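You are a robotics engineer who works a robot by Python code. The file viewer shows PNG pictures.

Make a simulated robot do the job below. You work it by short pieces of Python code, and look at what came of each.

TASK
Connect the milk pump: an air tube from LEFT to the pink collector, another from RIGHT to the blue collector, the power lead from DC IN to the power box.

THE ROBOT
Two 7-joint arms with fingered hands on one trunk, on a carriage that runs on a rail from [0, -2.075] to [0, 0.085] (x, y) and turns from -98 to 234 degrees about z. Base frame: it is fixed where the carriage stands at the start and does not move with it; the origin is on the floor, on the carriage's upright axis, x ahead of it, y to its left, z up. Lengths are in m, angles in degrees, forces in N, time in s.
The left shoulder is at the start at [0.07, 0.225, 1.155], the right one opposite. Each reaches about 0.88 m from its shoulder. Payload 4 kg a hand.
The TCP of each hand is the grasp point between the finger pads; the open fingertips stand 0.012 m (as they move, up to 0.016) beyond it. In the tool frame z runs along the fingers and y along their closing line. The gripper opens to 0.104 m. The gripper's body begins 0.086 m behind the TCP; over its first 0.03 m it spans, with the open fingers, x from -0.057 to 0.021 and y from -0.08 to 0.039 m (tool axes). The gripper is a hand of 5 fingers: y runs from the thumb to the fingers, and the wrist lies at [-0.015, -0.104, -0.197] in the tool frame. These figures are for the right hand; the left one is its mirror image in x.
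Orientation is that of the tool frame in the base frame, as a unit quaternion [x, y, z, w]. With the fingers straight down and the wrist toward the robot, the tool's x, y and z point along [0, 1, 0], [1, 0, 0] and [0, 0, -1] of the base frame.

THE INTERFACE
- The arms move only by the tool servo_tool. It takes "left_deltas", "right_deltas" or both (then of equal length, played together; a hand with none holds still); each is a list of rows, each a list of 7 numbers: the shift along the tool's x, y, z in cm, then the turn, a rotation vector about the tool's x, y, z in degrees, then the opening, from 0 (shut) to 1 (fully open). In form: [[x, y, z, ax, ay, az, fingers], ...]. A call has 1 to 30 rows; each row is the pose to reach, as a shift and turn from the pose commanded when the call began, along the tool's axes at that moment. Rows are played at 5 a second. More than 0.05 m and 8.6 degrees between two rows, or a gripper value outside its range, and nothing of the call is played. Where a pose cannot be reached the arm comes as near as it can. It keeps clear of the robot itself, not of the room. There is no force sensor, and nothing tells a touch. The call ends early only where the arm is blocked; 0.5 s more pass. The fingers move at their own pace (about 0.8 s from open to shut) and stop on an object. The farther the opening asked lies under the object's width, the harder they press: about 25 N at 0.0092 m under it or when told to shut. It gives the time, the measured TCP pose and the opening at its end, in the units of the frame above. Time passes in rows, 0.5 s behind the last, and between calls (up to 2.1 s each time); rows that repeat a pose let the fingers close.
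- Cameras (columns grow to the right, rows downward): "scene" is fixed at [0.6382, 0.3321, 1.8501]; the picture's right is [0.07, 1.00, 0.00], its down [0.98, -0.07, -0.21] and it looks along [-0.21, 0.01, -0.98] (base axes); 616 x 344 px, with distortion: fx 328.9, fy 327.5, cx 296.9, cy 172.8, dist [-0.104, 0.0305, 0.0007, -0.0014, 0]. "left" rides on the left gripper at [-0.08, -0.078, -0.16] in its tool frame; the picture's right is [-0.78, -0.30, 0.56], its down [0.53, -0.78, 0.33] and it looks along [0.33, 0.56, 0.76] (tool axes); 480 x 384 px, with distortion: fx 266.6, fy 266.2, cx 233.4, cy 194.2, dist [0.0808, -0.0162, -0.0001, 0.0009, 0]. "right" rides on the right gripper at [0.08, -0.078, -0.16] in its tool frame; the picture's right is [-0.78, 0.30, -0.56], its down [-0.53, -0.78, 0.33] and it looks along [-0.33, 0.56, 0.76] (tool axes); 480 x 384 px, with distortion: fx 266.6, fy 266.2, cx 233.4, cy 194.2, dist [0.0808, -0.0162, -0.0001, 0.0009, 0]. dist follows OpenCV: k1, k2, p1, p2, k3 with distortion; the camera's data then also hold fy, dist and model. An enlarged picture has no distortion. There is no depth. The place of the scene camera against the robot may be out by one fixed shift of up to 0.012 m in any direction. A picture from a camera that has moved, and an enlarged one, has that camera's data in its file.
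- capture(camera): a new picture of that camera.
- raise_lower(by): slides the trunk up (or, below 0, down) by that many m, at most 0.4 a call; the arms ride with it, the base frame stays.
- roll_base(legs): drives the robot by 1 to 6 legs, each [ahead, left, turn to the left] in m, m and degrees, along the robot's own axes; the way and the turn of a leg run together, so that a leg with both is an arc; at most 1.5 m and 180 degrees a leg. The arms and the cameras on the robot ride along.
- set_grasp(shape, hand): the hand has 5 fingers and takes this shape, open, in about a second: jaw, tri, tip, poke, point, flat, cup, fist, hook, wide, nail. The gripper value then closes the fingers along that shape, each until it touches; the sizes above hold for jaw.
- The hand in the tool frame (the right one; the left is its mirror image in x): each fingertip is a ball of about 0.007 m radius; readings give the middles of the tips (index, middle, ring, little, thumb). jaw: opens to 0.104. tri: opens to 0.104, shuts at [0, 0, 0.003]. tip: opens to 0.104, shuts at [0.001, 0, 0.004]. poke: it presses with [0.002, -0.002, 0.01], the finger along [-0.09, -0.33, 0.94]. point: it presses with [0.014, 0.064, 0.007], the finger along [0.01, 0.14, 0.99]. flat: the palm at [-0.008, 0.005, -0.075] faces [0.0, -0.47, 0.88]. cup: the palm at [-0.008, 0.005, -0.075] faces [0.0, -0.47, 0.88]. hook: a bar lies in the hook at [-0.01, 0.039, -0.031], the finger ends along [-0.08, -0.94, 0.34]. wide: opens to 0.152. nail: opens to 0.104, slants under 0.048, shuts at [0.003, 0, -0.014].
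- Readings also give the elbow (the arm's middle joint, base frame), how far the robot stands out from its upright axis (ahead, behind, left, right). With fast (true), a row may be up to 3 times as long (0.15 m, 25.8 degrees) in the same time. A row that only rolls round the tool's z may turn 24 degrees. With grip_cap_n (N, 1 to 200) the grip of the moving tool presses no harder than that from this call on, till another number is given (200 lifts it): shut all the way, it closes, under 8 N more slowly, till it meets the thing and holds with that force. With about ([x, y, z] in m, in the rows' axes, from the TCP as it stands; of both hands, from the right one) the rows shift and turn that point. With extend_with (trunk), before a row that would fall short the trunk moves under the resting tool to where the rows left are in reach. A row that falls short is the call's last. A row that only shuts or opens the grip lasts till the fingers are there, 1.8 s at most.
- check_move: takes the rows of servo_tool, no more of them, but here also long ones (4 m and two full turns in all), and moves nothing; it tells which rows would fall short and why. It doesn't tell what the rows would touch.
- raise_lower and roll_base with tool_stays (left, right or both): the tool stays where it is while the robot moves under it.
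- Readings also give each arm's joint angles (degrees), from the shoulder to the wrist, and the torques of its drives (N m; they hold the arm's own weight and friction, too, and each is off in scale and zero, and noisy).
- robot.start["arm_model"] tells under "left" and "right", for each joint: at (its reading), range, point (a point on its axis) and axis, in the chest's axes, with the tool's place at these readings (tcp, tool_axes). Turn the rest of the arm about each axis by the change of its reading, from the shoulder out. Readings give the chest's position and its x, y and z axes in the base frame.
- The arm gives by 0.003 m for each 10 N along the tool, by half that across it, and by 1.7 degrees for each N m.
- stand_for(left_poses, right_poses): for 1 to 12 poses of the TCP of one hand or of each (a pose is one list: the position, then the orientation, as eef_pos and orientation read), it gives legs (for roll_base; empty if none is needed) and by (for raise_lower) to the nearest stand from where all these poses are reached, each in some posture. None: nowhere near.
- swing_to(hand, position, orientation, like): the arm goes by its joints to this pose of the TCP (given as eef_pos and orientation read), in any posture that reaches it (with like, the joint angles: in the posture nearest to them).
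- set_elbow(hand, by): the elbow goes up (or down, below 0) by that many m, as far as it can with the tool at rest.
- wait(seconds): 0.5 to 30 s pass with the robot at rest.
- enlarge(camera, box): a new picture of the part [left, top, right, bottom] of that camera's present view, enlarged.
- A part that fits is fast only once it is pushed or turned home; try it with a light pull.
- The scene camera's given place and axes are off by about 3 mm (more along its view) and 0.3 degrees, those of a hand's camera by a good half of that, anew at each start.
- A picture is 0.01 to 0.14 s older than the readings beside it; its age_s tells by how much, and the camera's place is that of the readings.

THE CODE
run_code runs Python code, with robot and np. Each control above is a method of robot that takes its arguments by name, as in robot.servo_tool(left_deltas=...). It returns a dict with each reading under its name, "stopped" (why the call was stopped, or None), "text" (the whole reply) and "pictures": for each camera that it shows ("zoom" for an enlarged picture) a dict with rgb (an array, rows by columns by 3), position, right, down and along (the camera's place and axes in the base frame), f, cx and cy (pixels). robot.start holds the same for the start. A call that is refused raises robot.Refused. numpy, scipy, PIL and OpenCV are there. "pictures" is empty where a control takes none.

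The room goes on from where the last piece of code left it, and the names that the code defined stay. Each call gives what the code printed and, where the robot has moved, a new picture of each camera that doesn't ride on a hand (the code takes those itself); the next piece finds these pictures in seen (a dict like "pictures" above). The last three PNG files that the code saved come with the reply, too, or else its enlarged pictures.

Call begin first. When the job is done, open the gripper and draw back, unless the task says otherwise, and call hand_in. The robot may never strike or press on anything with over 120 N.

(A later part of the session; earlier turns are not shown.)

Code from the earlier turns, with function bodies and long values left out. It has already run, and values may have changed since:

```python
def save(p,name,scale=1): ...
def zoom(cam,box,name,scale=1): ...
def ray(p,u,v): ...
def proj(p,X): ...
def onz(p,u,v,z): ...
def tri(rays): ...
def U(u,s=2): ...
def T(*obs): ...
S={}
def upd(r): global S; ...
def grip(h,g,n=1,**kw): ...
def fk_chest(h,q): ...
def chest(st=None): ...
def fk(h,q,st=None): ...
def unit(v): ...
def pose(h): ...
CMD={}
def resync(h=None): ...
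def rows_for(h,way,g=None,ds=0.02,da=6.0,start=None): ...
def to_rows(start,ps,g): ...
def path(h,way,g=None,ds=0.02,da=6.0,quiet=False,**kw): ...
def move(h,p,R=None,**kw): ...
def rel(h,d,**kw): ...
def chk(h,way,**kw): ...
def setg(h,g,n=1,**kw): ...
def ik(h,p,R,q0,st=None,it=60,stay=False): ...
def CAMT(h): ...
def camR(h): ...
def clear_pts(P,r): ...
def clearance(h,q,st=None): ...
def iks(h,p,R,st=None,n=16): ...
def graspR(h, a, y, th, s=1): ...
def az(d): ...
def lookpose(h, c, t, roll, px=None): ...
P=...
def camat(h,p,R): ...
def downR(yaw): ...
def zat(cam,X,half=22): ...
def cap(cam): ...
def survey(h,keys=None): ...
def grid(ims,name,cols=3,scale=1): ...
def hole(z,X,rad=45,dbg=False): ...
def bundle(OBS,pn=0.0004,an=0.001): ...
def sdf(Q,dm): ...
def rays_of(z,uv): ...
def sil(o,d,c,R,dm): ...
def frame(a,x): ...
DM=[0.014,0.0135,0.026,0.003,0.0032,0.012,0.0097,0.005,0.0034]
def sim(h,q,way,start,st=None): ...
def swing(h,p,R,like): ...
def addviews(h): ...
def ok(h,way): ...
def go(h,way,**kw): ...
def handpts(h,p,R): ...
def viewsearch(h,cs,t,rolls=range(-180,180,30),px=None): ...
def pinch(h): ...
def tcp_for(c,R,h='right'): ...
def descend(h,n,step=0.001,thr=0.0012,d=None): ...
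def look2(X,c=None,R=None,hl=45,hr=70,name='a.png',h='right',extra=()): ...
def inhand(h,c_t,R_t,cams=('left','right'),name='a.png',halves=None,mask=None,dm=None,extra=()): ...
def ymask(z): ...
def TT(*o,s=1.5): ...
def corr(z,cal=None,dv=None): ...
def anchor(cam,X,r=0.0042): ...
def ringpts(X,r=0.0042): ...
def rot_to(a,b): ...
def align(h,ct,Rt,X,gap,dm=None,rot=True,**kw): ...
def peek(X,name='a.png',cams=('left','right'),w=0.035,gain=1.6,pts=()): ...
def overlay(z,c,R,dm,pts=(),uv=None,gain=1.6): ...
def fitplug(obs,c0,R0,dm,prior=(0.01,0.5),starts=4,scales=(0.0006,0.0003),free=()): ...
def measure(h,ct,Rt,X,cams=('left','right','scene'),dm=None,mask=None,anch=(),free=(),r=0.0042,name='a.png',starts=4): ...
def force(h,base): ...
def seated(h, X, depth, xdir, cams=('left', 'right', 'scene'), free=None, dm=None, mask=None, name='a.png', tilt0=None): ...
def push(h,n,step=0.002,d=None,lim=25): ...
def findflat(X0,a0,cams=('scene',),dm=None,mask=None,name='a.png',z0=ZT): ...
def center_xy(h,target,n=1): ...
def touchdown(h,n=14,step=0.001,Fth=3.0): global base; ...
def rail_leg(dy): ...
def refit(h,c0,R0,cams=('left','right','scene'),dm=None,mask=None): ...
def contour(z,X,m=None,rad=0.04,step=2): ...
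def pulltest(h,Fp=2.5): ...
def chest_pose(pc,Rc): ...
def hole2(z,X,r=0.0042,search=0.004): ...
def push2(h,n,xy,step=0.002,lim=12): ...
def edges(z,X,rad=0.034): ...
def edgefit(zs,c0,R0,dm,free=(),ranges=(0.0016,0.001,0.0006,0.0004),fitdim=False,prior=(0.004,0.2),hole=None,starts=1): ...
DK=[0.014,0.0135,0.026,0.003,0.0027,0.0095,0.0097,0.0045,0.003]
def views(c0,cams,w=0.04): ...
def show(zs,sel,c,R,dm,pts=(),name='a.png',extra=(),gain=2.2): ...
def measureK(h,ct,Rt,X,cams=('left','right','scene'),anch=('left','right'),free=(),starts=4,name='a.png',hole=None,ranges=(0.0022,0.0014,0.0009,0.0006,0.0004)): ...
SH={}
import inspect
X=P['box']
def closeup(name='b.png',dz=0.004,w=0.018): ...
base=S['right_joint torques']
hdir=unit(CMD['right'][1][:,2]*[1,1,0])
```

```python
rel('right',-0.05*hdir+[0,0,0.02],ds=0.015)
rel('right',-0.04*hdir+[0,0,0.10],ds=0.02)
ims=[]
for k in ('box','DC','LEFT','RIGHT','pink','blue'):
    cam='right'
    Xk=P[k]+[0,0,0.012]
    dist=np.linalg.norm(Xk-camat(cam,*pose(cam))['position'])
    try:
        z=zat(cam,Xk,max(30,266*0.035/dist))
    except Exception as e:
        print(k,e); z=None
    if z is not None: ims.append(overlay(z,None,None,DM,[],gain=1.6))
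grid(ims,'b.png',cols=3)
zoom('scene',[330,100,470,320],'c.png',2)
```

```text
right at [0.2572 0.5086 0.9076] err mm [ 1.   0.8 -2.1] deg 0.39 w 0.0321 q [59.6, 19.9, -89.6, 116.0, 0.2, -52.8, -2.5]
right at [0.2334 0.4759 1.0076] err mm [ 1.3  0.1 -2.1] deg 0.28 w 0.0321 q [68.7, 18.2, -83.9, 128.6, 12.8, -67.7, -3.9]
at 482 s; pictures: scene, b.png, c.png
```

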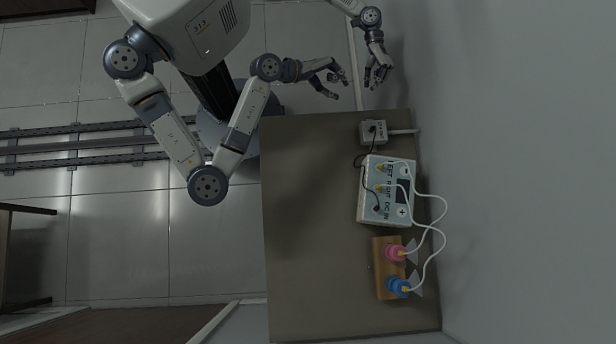

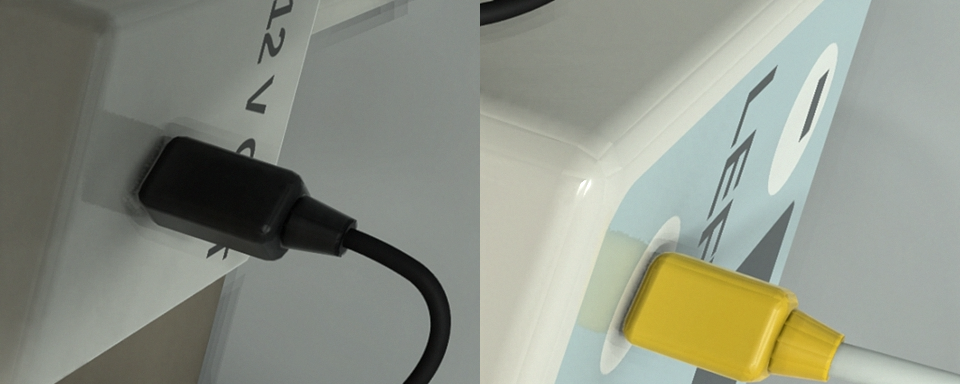

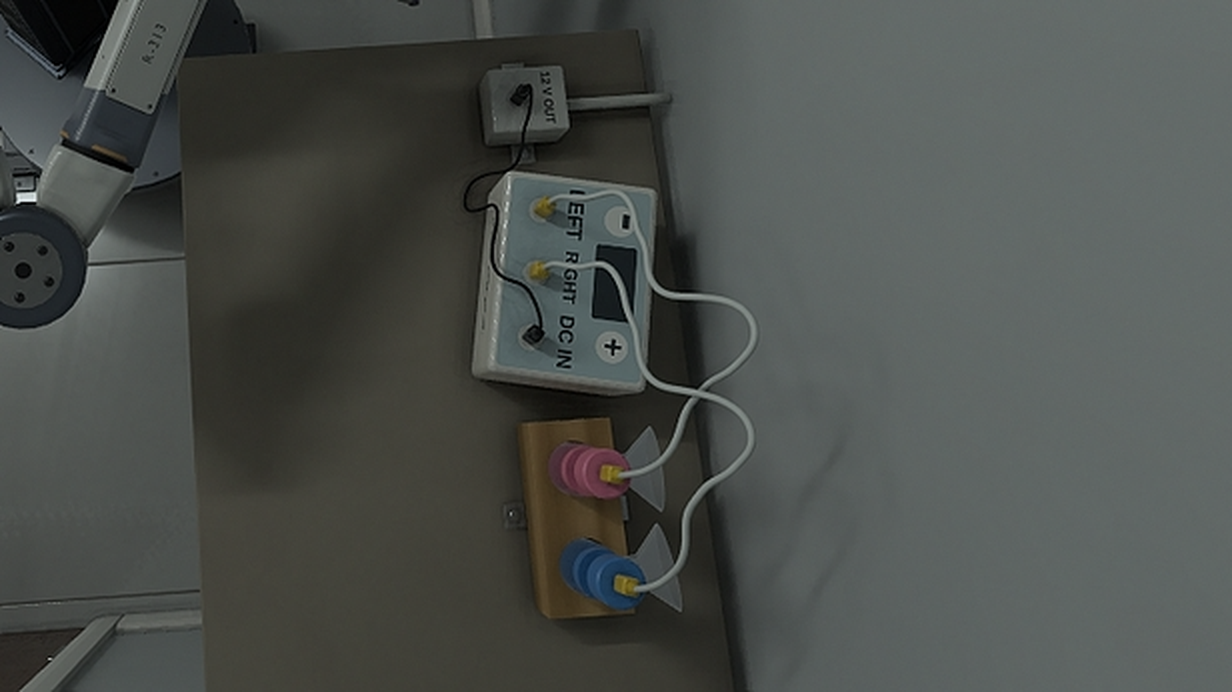

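```python
cam='left'
dist=np.linalg.norm(X-camat(cam,*pose(cam))['position'])
z=zat(cam,X+[0,0,0.012],max(30,266*0.028/dist)); z['shift']=SH[cam]
z2=zat(cam,X+[0,0,0.003],20); z2['shift']=SH[cam]
grid([overlay(z,None,None,DK,[X]+ringpts(X,0.0036),gain=1.8),overlay(z2,None,None,DK,[],gain=1.8)],'b.png',cols=2,scale=1.5)
import types
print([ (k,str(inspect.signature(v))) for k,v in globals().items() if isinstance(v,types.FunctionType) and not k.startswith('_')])
print(pose('left'),pose('right'))
```

```text
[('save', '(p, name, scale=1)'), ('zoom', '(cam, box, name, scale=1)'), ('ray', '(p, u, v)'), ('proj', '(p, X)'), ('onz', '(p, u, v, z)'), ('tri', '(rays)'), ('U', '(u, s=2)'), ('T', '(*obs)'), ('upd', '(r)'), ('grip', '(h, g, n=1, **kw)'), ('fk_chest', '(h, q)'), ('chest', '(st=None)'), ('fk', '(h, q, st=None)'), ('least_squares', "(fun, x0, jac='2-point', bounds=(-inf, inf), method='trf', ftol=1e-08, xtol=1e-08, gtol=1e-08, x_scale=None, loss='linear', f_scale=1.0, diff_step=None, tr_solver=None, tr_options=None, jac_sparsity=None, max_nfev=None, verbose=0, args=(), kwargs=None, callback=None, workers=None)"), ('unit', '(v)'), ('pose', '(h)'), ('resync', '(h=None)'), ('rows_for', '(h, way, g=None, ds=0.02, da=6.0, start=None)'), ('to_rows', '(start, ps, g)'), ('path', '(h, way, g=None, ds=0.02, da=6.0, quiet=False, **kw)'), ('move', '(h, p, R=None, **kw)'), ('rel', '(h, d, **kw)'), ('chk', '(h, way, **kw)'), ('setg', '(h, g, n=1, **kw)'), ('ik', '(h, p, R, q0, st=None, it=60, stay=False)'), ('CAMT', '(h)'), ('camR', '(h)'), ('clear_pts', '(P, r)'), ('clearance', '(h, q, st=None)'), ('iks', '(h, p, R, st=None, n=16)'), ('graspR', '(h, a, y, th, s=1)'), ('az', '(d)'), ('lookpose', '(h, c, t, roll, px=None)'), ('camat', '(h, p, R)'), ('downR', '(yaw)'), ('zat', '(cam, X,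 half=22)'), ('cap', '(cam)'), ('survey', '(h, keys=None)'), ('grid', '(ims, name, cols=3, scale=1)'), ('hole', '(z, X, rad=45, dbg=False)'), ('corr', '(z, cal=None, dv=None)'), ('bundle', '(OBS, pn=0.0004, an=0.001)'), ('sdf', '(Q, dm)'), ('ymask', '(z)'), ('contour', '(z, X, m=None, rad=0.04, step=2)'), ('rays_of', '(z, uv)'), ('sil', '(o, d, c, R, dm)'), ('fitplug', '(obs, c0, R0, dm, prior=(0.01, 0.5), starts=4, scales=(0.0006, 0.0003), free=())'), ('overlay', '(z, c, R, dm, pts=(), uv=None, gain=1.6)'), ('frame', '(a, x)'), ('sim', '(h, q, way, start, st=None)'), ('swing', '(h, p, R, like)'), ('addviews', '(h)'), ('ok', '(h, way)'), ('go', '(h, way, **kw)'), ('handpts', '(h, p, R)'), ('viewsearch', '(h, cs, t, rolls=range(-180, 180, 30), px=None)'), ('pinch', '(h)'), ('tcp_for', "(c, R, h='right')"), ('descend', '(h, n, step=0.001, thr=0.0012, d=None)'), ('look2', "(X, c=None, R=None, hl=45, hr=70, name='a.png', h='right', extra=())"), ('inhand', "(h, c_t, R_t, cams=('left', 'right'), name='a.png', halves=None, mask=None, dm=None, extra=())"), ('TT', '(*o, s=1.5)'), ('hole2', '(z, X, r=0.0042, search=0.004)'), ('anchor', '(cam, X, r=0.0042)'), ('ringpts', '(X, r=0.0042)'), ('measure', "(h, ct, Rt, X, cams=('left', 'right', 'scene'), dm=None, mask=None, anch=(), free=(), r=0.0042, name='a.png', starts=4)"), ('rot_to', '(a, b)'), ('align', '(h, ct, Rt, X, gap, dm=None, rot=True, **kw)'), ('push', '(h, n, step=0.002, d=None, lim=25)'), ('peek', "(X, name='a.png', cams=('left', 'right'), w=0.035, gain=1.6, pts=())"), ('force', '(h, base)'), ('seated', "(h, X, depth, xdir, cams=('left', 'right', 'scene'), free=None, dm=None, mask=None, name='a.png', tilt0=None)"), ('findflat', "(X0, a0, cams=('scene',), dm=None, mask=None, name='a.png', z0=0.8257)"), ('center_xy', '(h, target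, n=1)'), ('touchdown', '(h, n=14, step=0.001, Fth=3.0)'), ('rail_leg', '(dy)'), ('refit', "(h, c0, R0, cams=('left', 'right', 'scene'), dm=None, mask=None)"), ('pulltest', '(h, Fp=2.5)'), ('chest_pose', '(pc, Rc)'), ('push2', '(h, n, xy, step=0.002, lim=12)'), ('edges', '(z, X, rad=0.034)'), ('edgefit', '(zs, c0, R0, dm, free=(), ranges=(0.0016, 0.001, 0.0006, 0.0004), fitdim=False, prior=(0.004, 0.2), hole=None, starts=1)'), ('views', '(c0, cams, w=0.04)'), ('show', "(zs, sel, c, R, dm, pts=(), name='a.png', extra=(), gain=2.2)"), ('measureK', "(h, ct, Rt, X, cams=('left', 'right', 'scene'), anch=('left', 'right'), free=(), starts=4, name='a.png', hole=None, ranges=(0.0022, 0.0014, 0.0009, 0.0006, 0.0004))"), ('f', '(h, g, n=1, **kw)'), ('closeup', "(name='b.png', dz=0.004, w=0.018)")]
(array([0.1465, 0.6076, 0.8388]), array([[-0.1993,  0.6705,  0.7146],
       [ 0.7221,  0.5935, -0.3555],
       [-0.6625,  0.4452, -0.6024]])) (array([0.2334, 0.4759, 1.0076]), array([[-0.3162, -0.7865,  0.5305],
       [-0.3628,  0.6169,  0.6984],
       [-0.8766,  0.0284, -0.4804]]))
at 482 s; pictures: b.png
```

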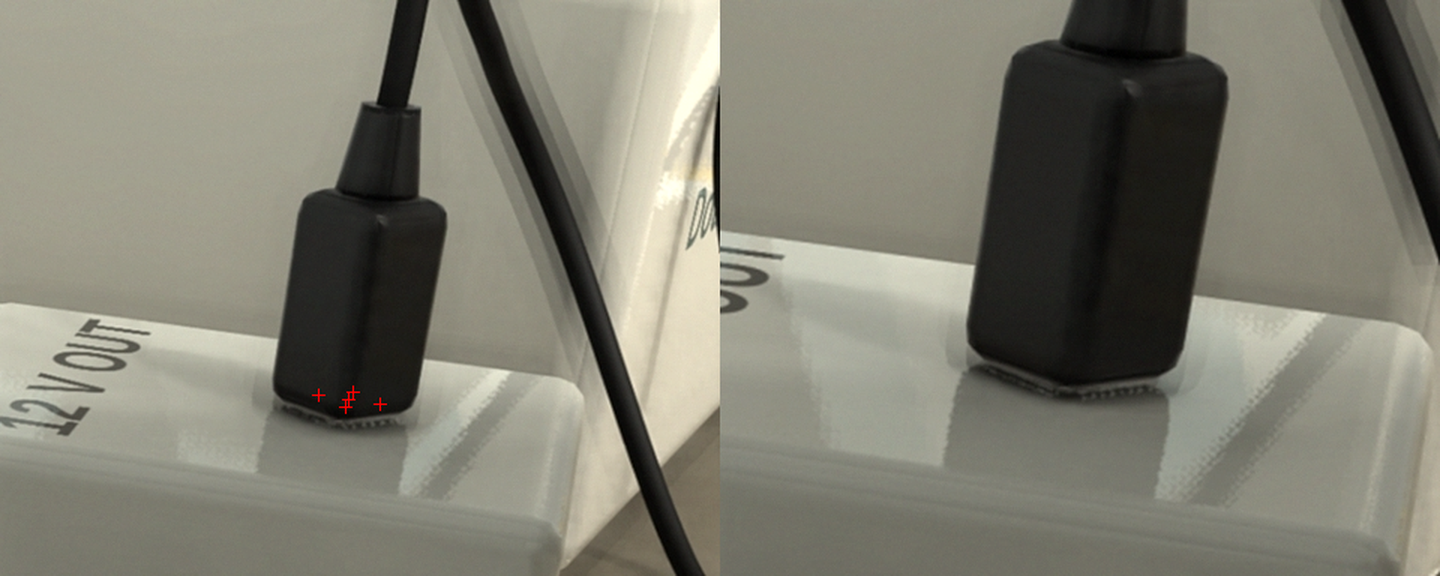

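```python
from scipy.spatial.transform import Rotation as Ro
R0=CMD['right'][1]; Rv=Ro.from_euler('z',-42,degrees=True).as_matrix()@R0
pv=np.array([0.50,0.38,1.04])
print(camat('right',pv,Rv)['position'],camat('right',pv,Rv)['along'])
okk=go('right',[(np.array([0.30,0.40,1.04]),Ro.from_euler('z',-20,degrees=True).as_matrix()@R0),(pv,Rv)])
print(okk)
ims=[]
for k in ('box','LEFT','RIGHT','DC','pink','blue'):
    Xk=P[k]+[0,0,0.012]
    dist=np.linalg.norm(Xk-camat('right',*pose('right'))['position'])
    try: z=zat('right',Xk,max(24,266*0.035/dist))
    except Exception as e: print(k,e); z=None
    print(k,z is not None)
    if z is not None: ims.append(overlay(z,None,None,DM,[],gain=1.6))
grid(ims,'b.png',cols=3)
save(cap('right'),'c.png',2)
```

```text
[0.3376 0.2719 1.0445] [ 0.7175  0.6944 -0.054 ]
plan [ 3.267  0.172  0.059 72.169] [ 69.  42. -72. 129.  14. -83.   4.]
right at [0.5004 0.3812 1.038 ] err mm [ 0.4  1.2 -2. ] deg 0.21 w 0.0321 q [69.4, 42.6, -72.5, 129.2, 14.0, -83.0, 4.1]
True
box False
LEFT True
RIGHT True
DC True
pink True
blue True
at 486 s; pictures: scene, b.png, c.png
```

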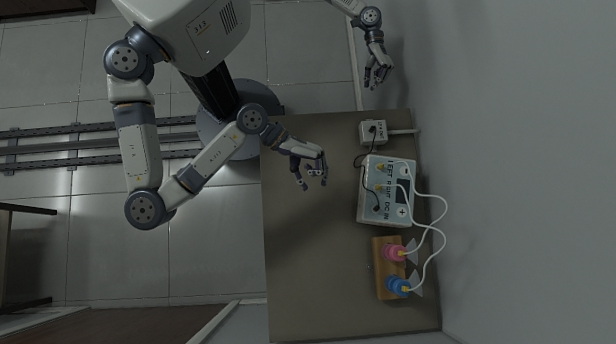

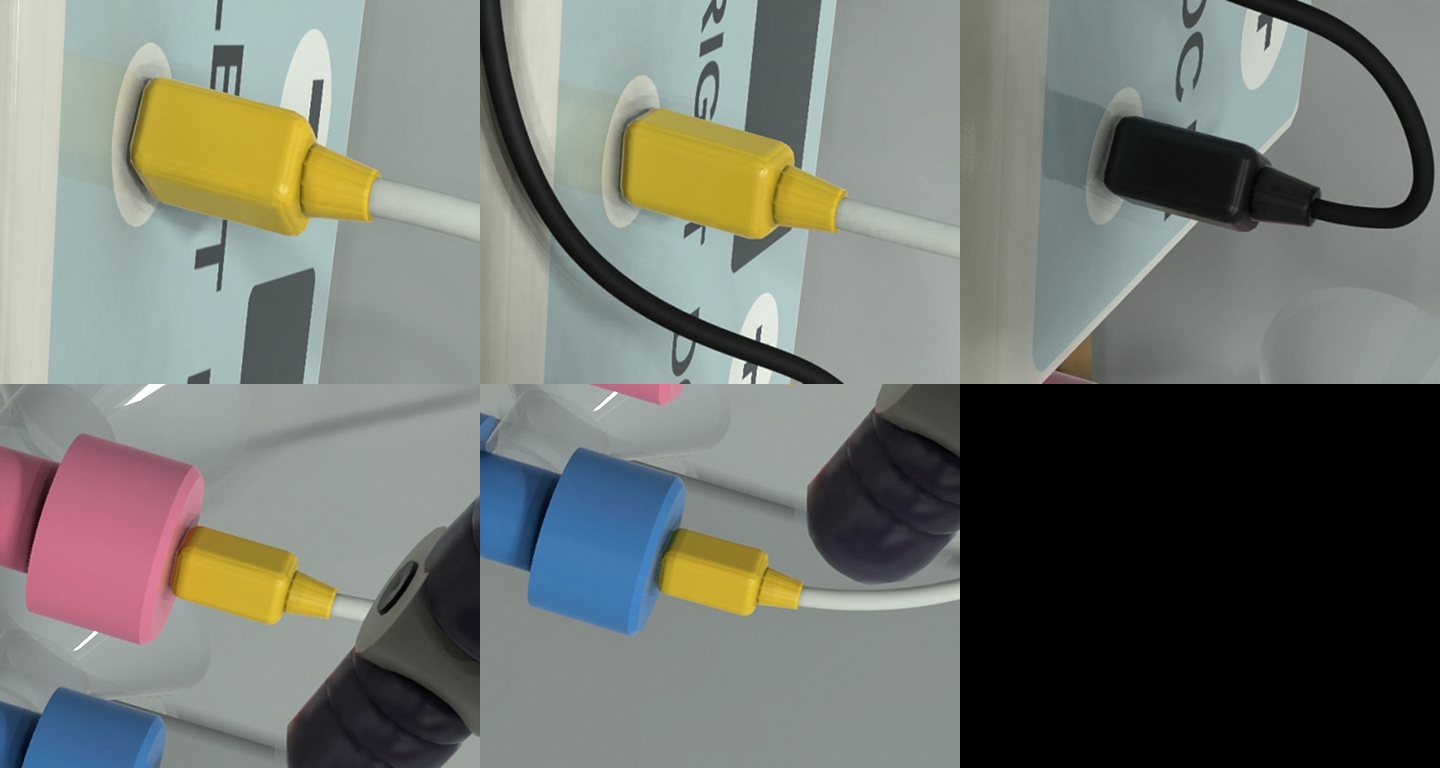

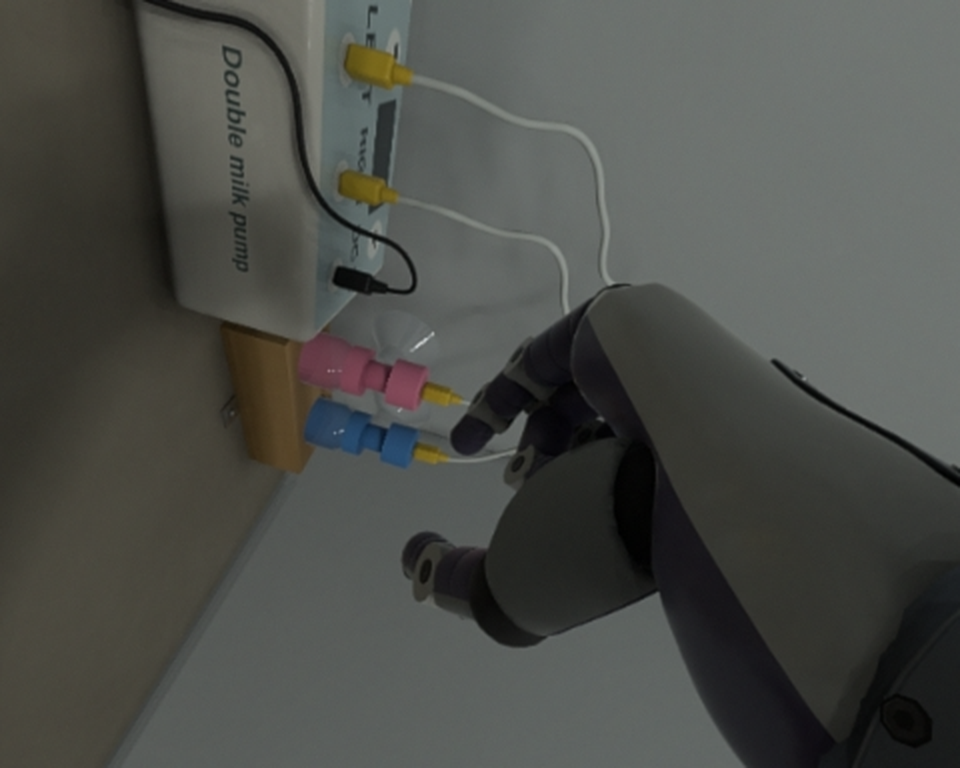

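```python
print(go('right',[(np.array([0.46,0.31,1.07]),Rv)]))
pl,Rl=CMD['left']
print(go('left',[(pl+np.array([-0.04,-0.03,0.10]),Rl)]))
setg('right',1.0,3); setg('left',1.0,3)
r=robot.wait(seconds=4); upd(r)
a=robot.start['pictures']['scene']['rgb']; b=cap('scene')['rgb']
from PIL import Image
im=np.hstack([np.asarray(a)[95:335,250:470],np.asarray(b)[95:335,250:470]])
Image.fromarray(np.clip(im.astype(float)*1.5,0,255).astype('uint8')).resize((im.shape[1]*3,im.shape[0]*3),Image.LANCZOS).save('b.png')
zoom('scene',[340,105,465,315],'c.png',2)
print(pose('left')[0],pose('right')[0],S['left_width'],S['right_width'])
```

```text
plan None [ 71.  47. -69. 143.  19. -95.   6.]
NOT MOVED
False
plan [22.762  0.069  0.203 40.922] [-26.  45.  24. 121. 107. -41. -13.]
left at [0.1053 0.5783 0.9393] err mm [-0.4  1.3 -1. ] deg 0.38 w 0.0075 q [-25.9, 45.1, 23.3, 121.0, 106.2, -41.2, -13.2]
True
right width 0.0913 [[0.0009, 0.0589, 0.0028], [0.0001, -0.0592, 0.0017]]
left width 0.0972 [[-0.0001, 0.0578, 0.0019], [-0.0002, -0.0611, 0.0026]]
[0.1056 0.5781 0.939 ] [0.5012 0.3798 1.0393] 0.0972 0.0913
at 504 s; pictures: scene, b.png, c.png
```

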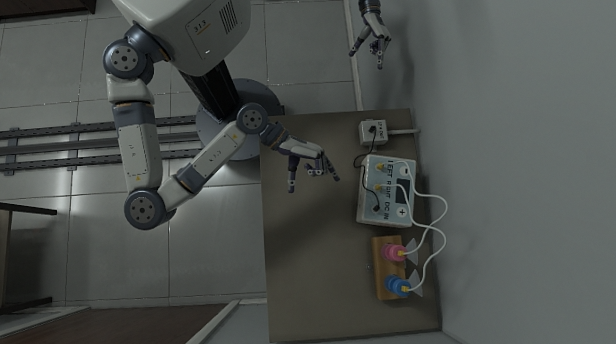

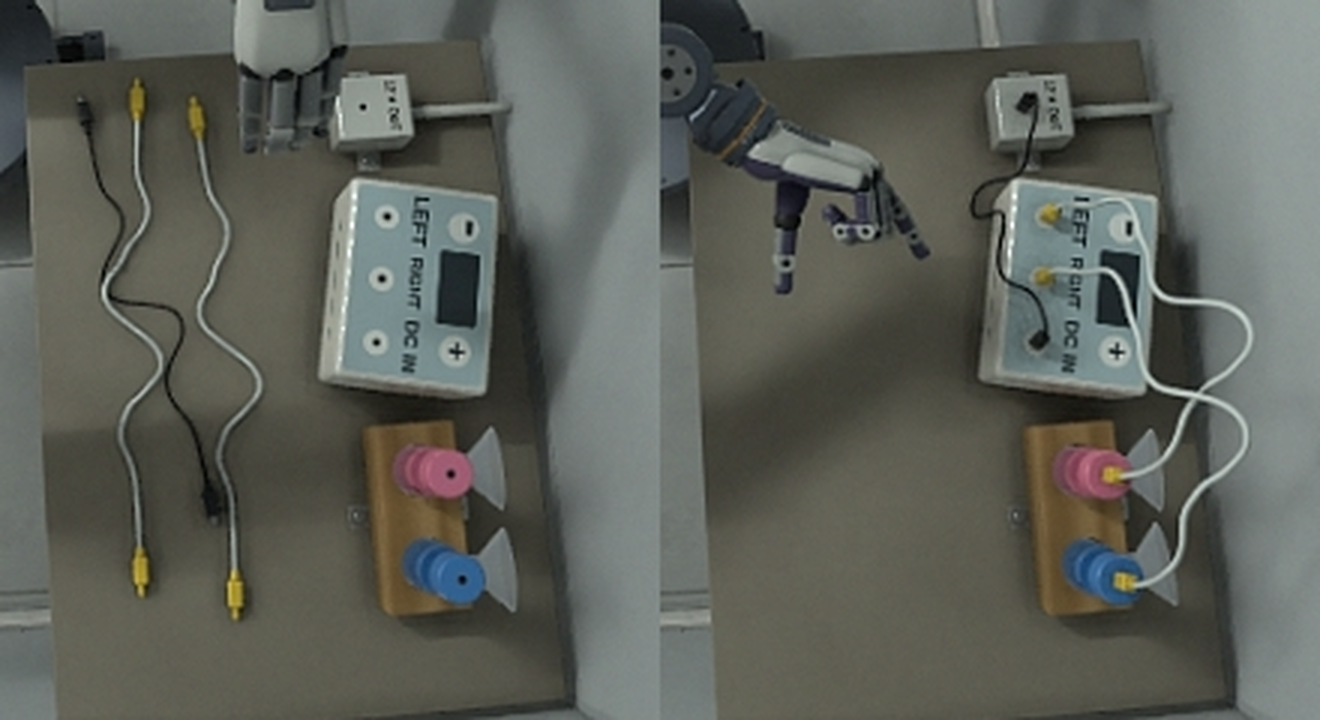

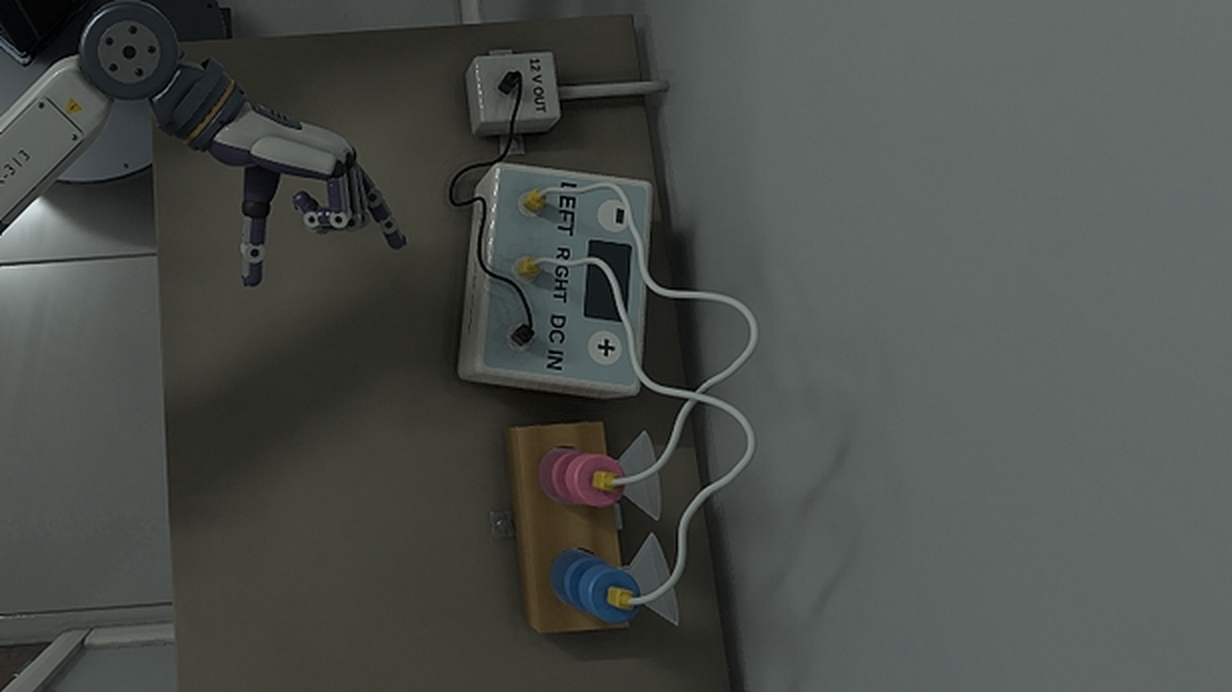

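```python
Rb=Ro.from_euler('z',-20,degrees=True).as_matrix()@R0
print(go('right',[(np.array([0.31,0.38,1.07]),Rb)]))
r=robot.wait(seconds=2); upd(r)
zoom('scene',[300,60,470,320],'c.png',2)
print(pose('left')[0],pose('right')[0],S['left_width'],S['right_width'])
```

```text
plan None [ 73.  28. -75. 143.  17. -94.   4.]
NOT MOVED
False
[0.1056 0.5781 0.939 ] [0.5012 0.3798 1.0393] 0.0972 0.0913
at 508 s; pictures: scene, c.png
```

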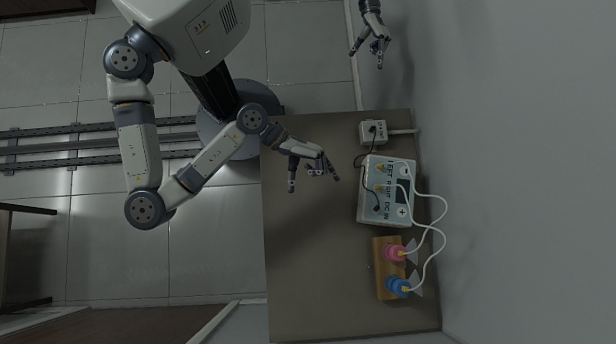

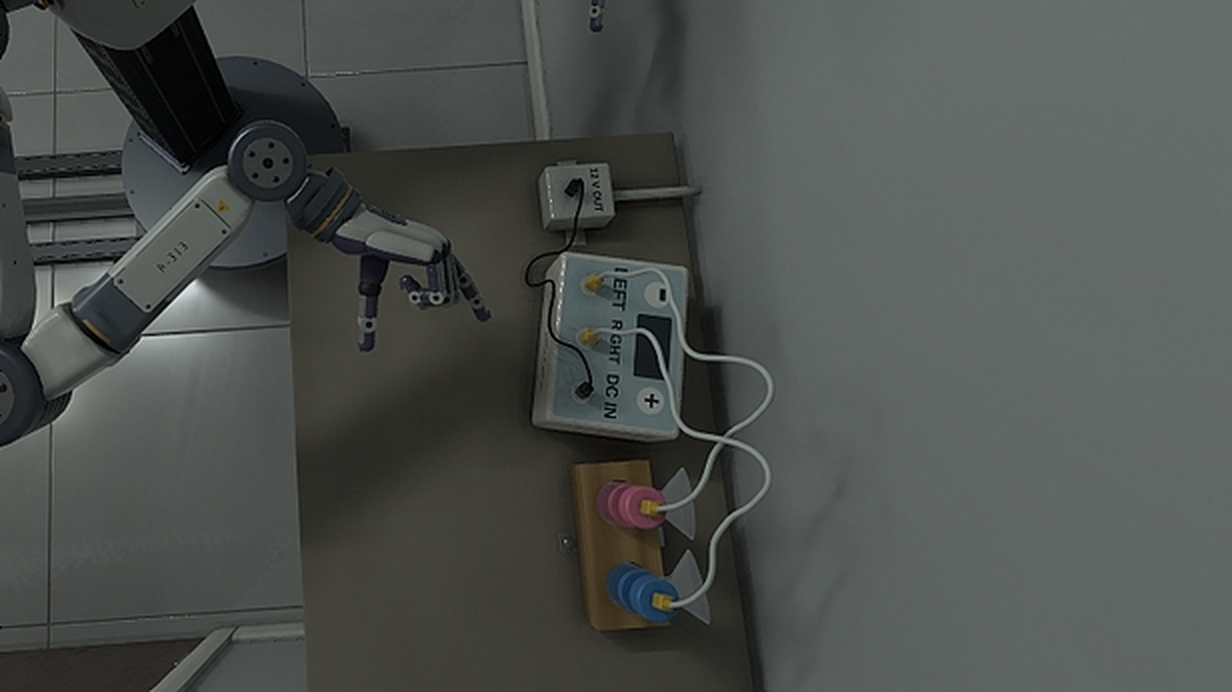

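```python
r=robot.roll_base(legs=[rail_leg(-0.12)]); print(r['stopped']); upd(r); resync()
r=robot.wait(seconds=2); upd(r)
print(S['robot x, y, heading'],pose('left')[0],pose('right')[0],S['left_width'],S['right_width'])
zoom('scene',[340,105,465,315],'c.png',2)
```

```text
None
[-0.0029, -0.0506, 45.6] [0.1054 0.457  0.9375] [0.5011 0.26   1.0386] 0.0972 0.0913
at 514 s; pictures: scene, c.png
```

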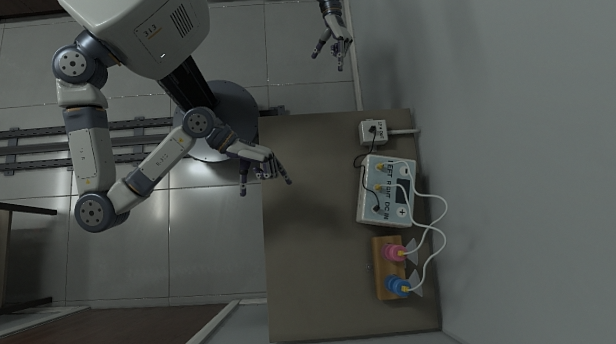

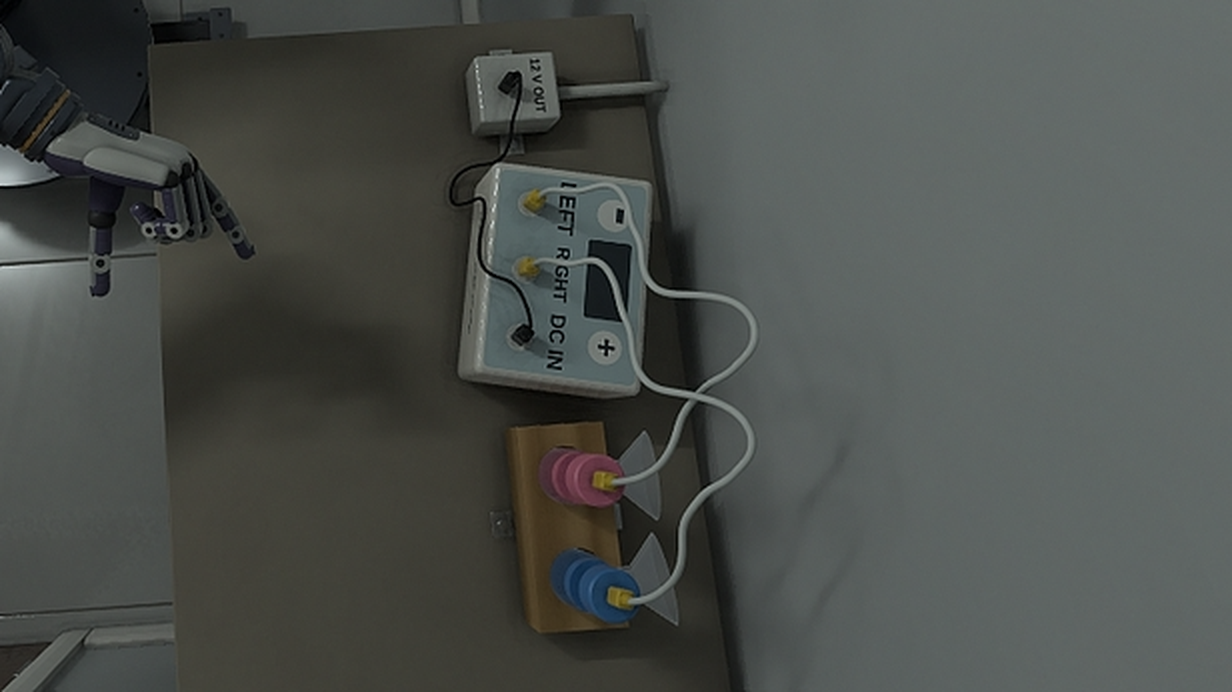

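Request:
hand_in()

```text
Handed in.
```

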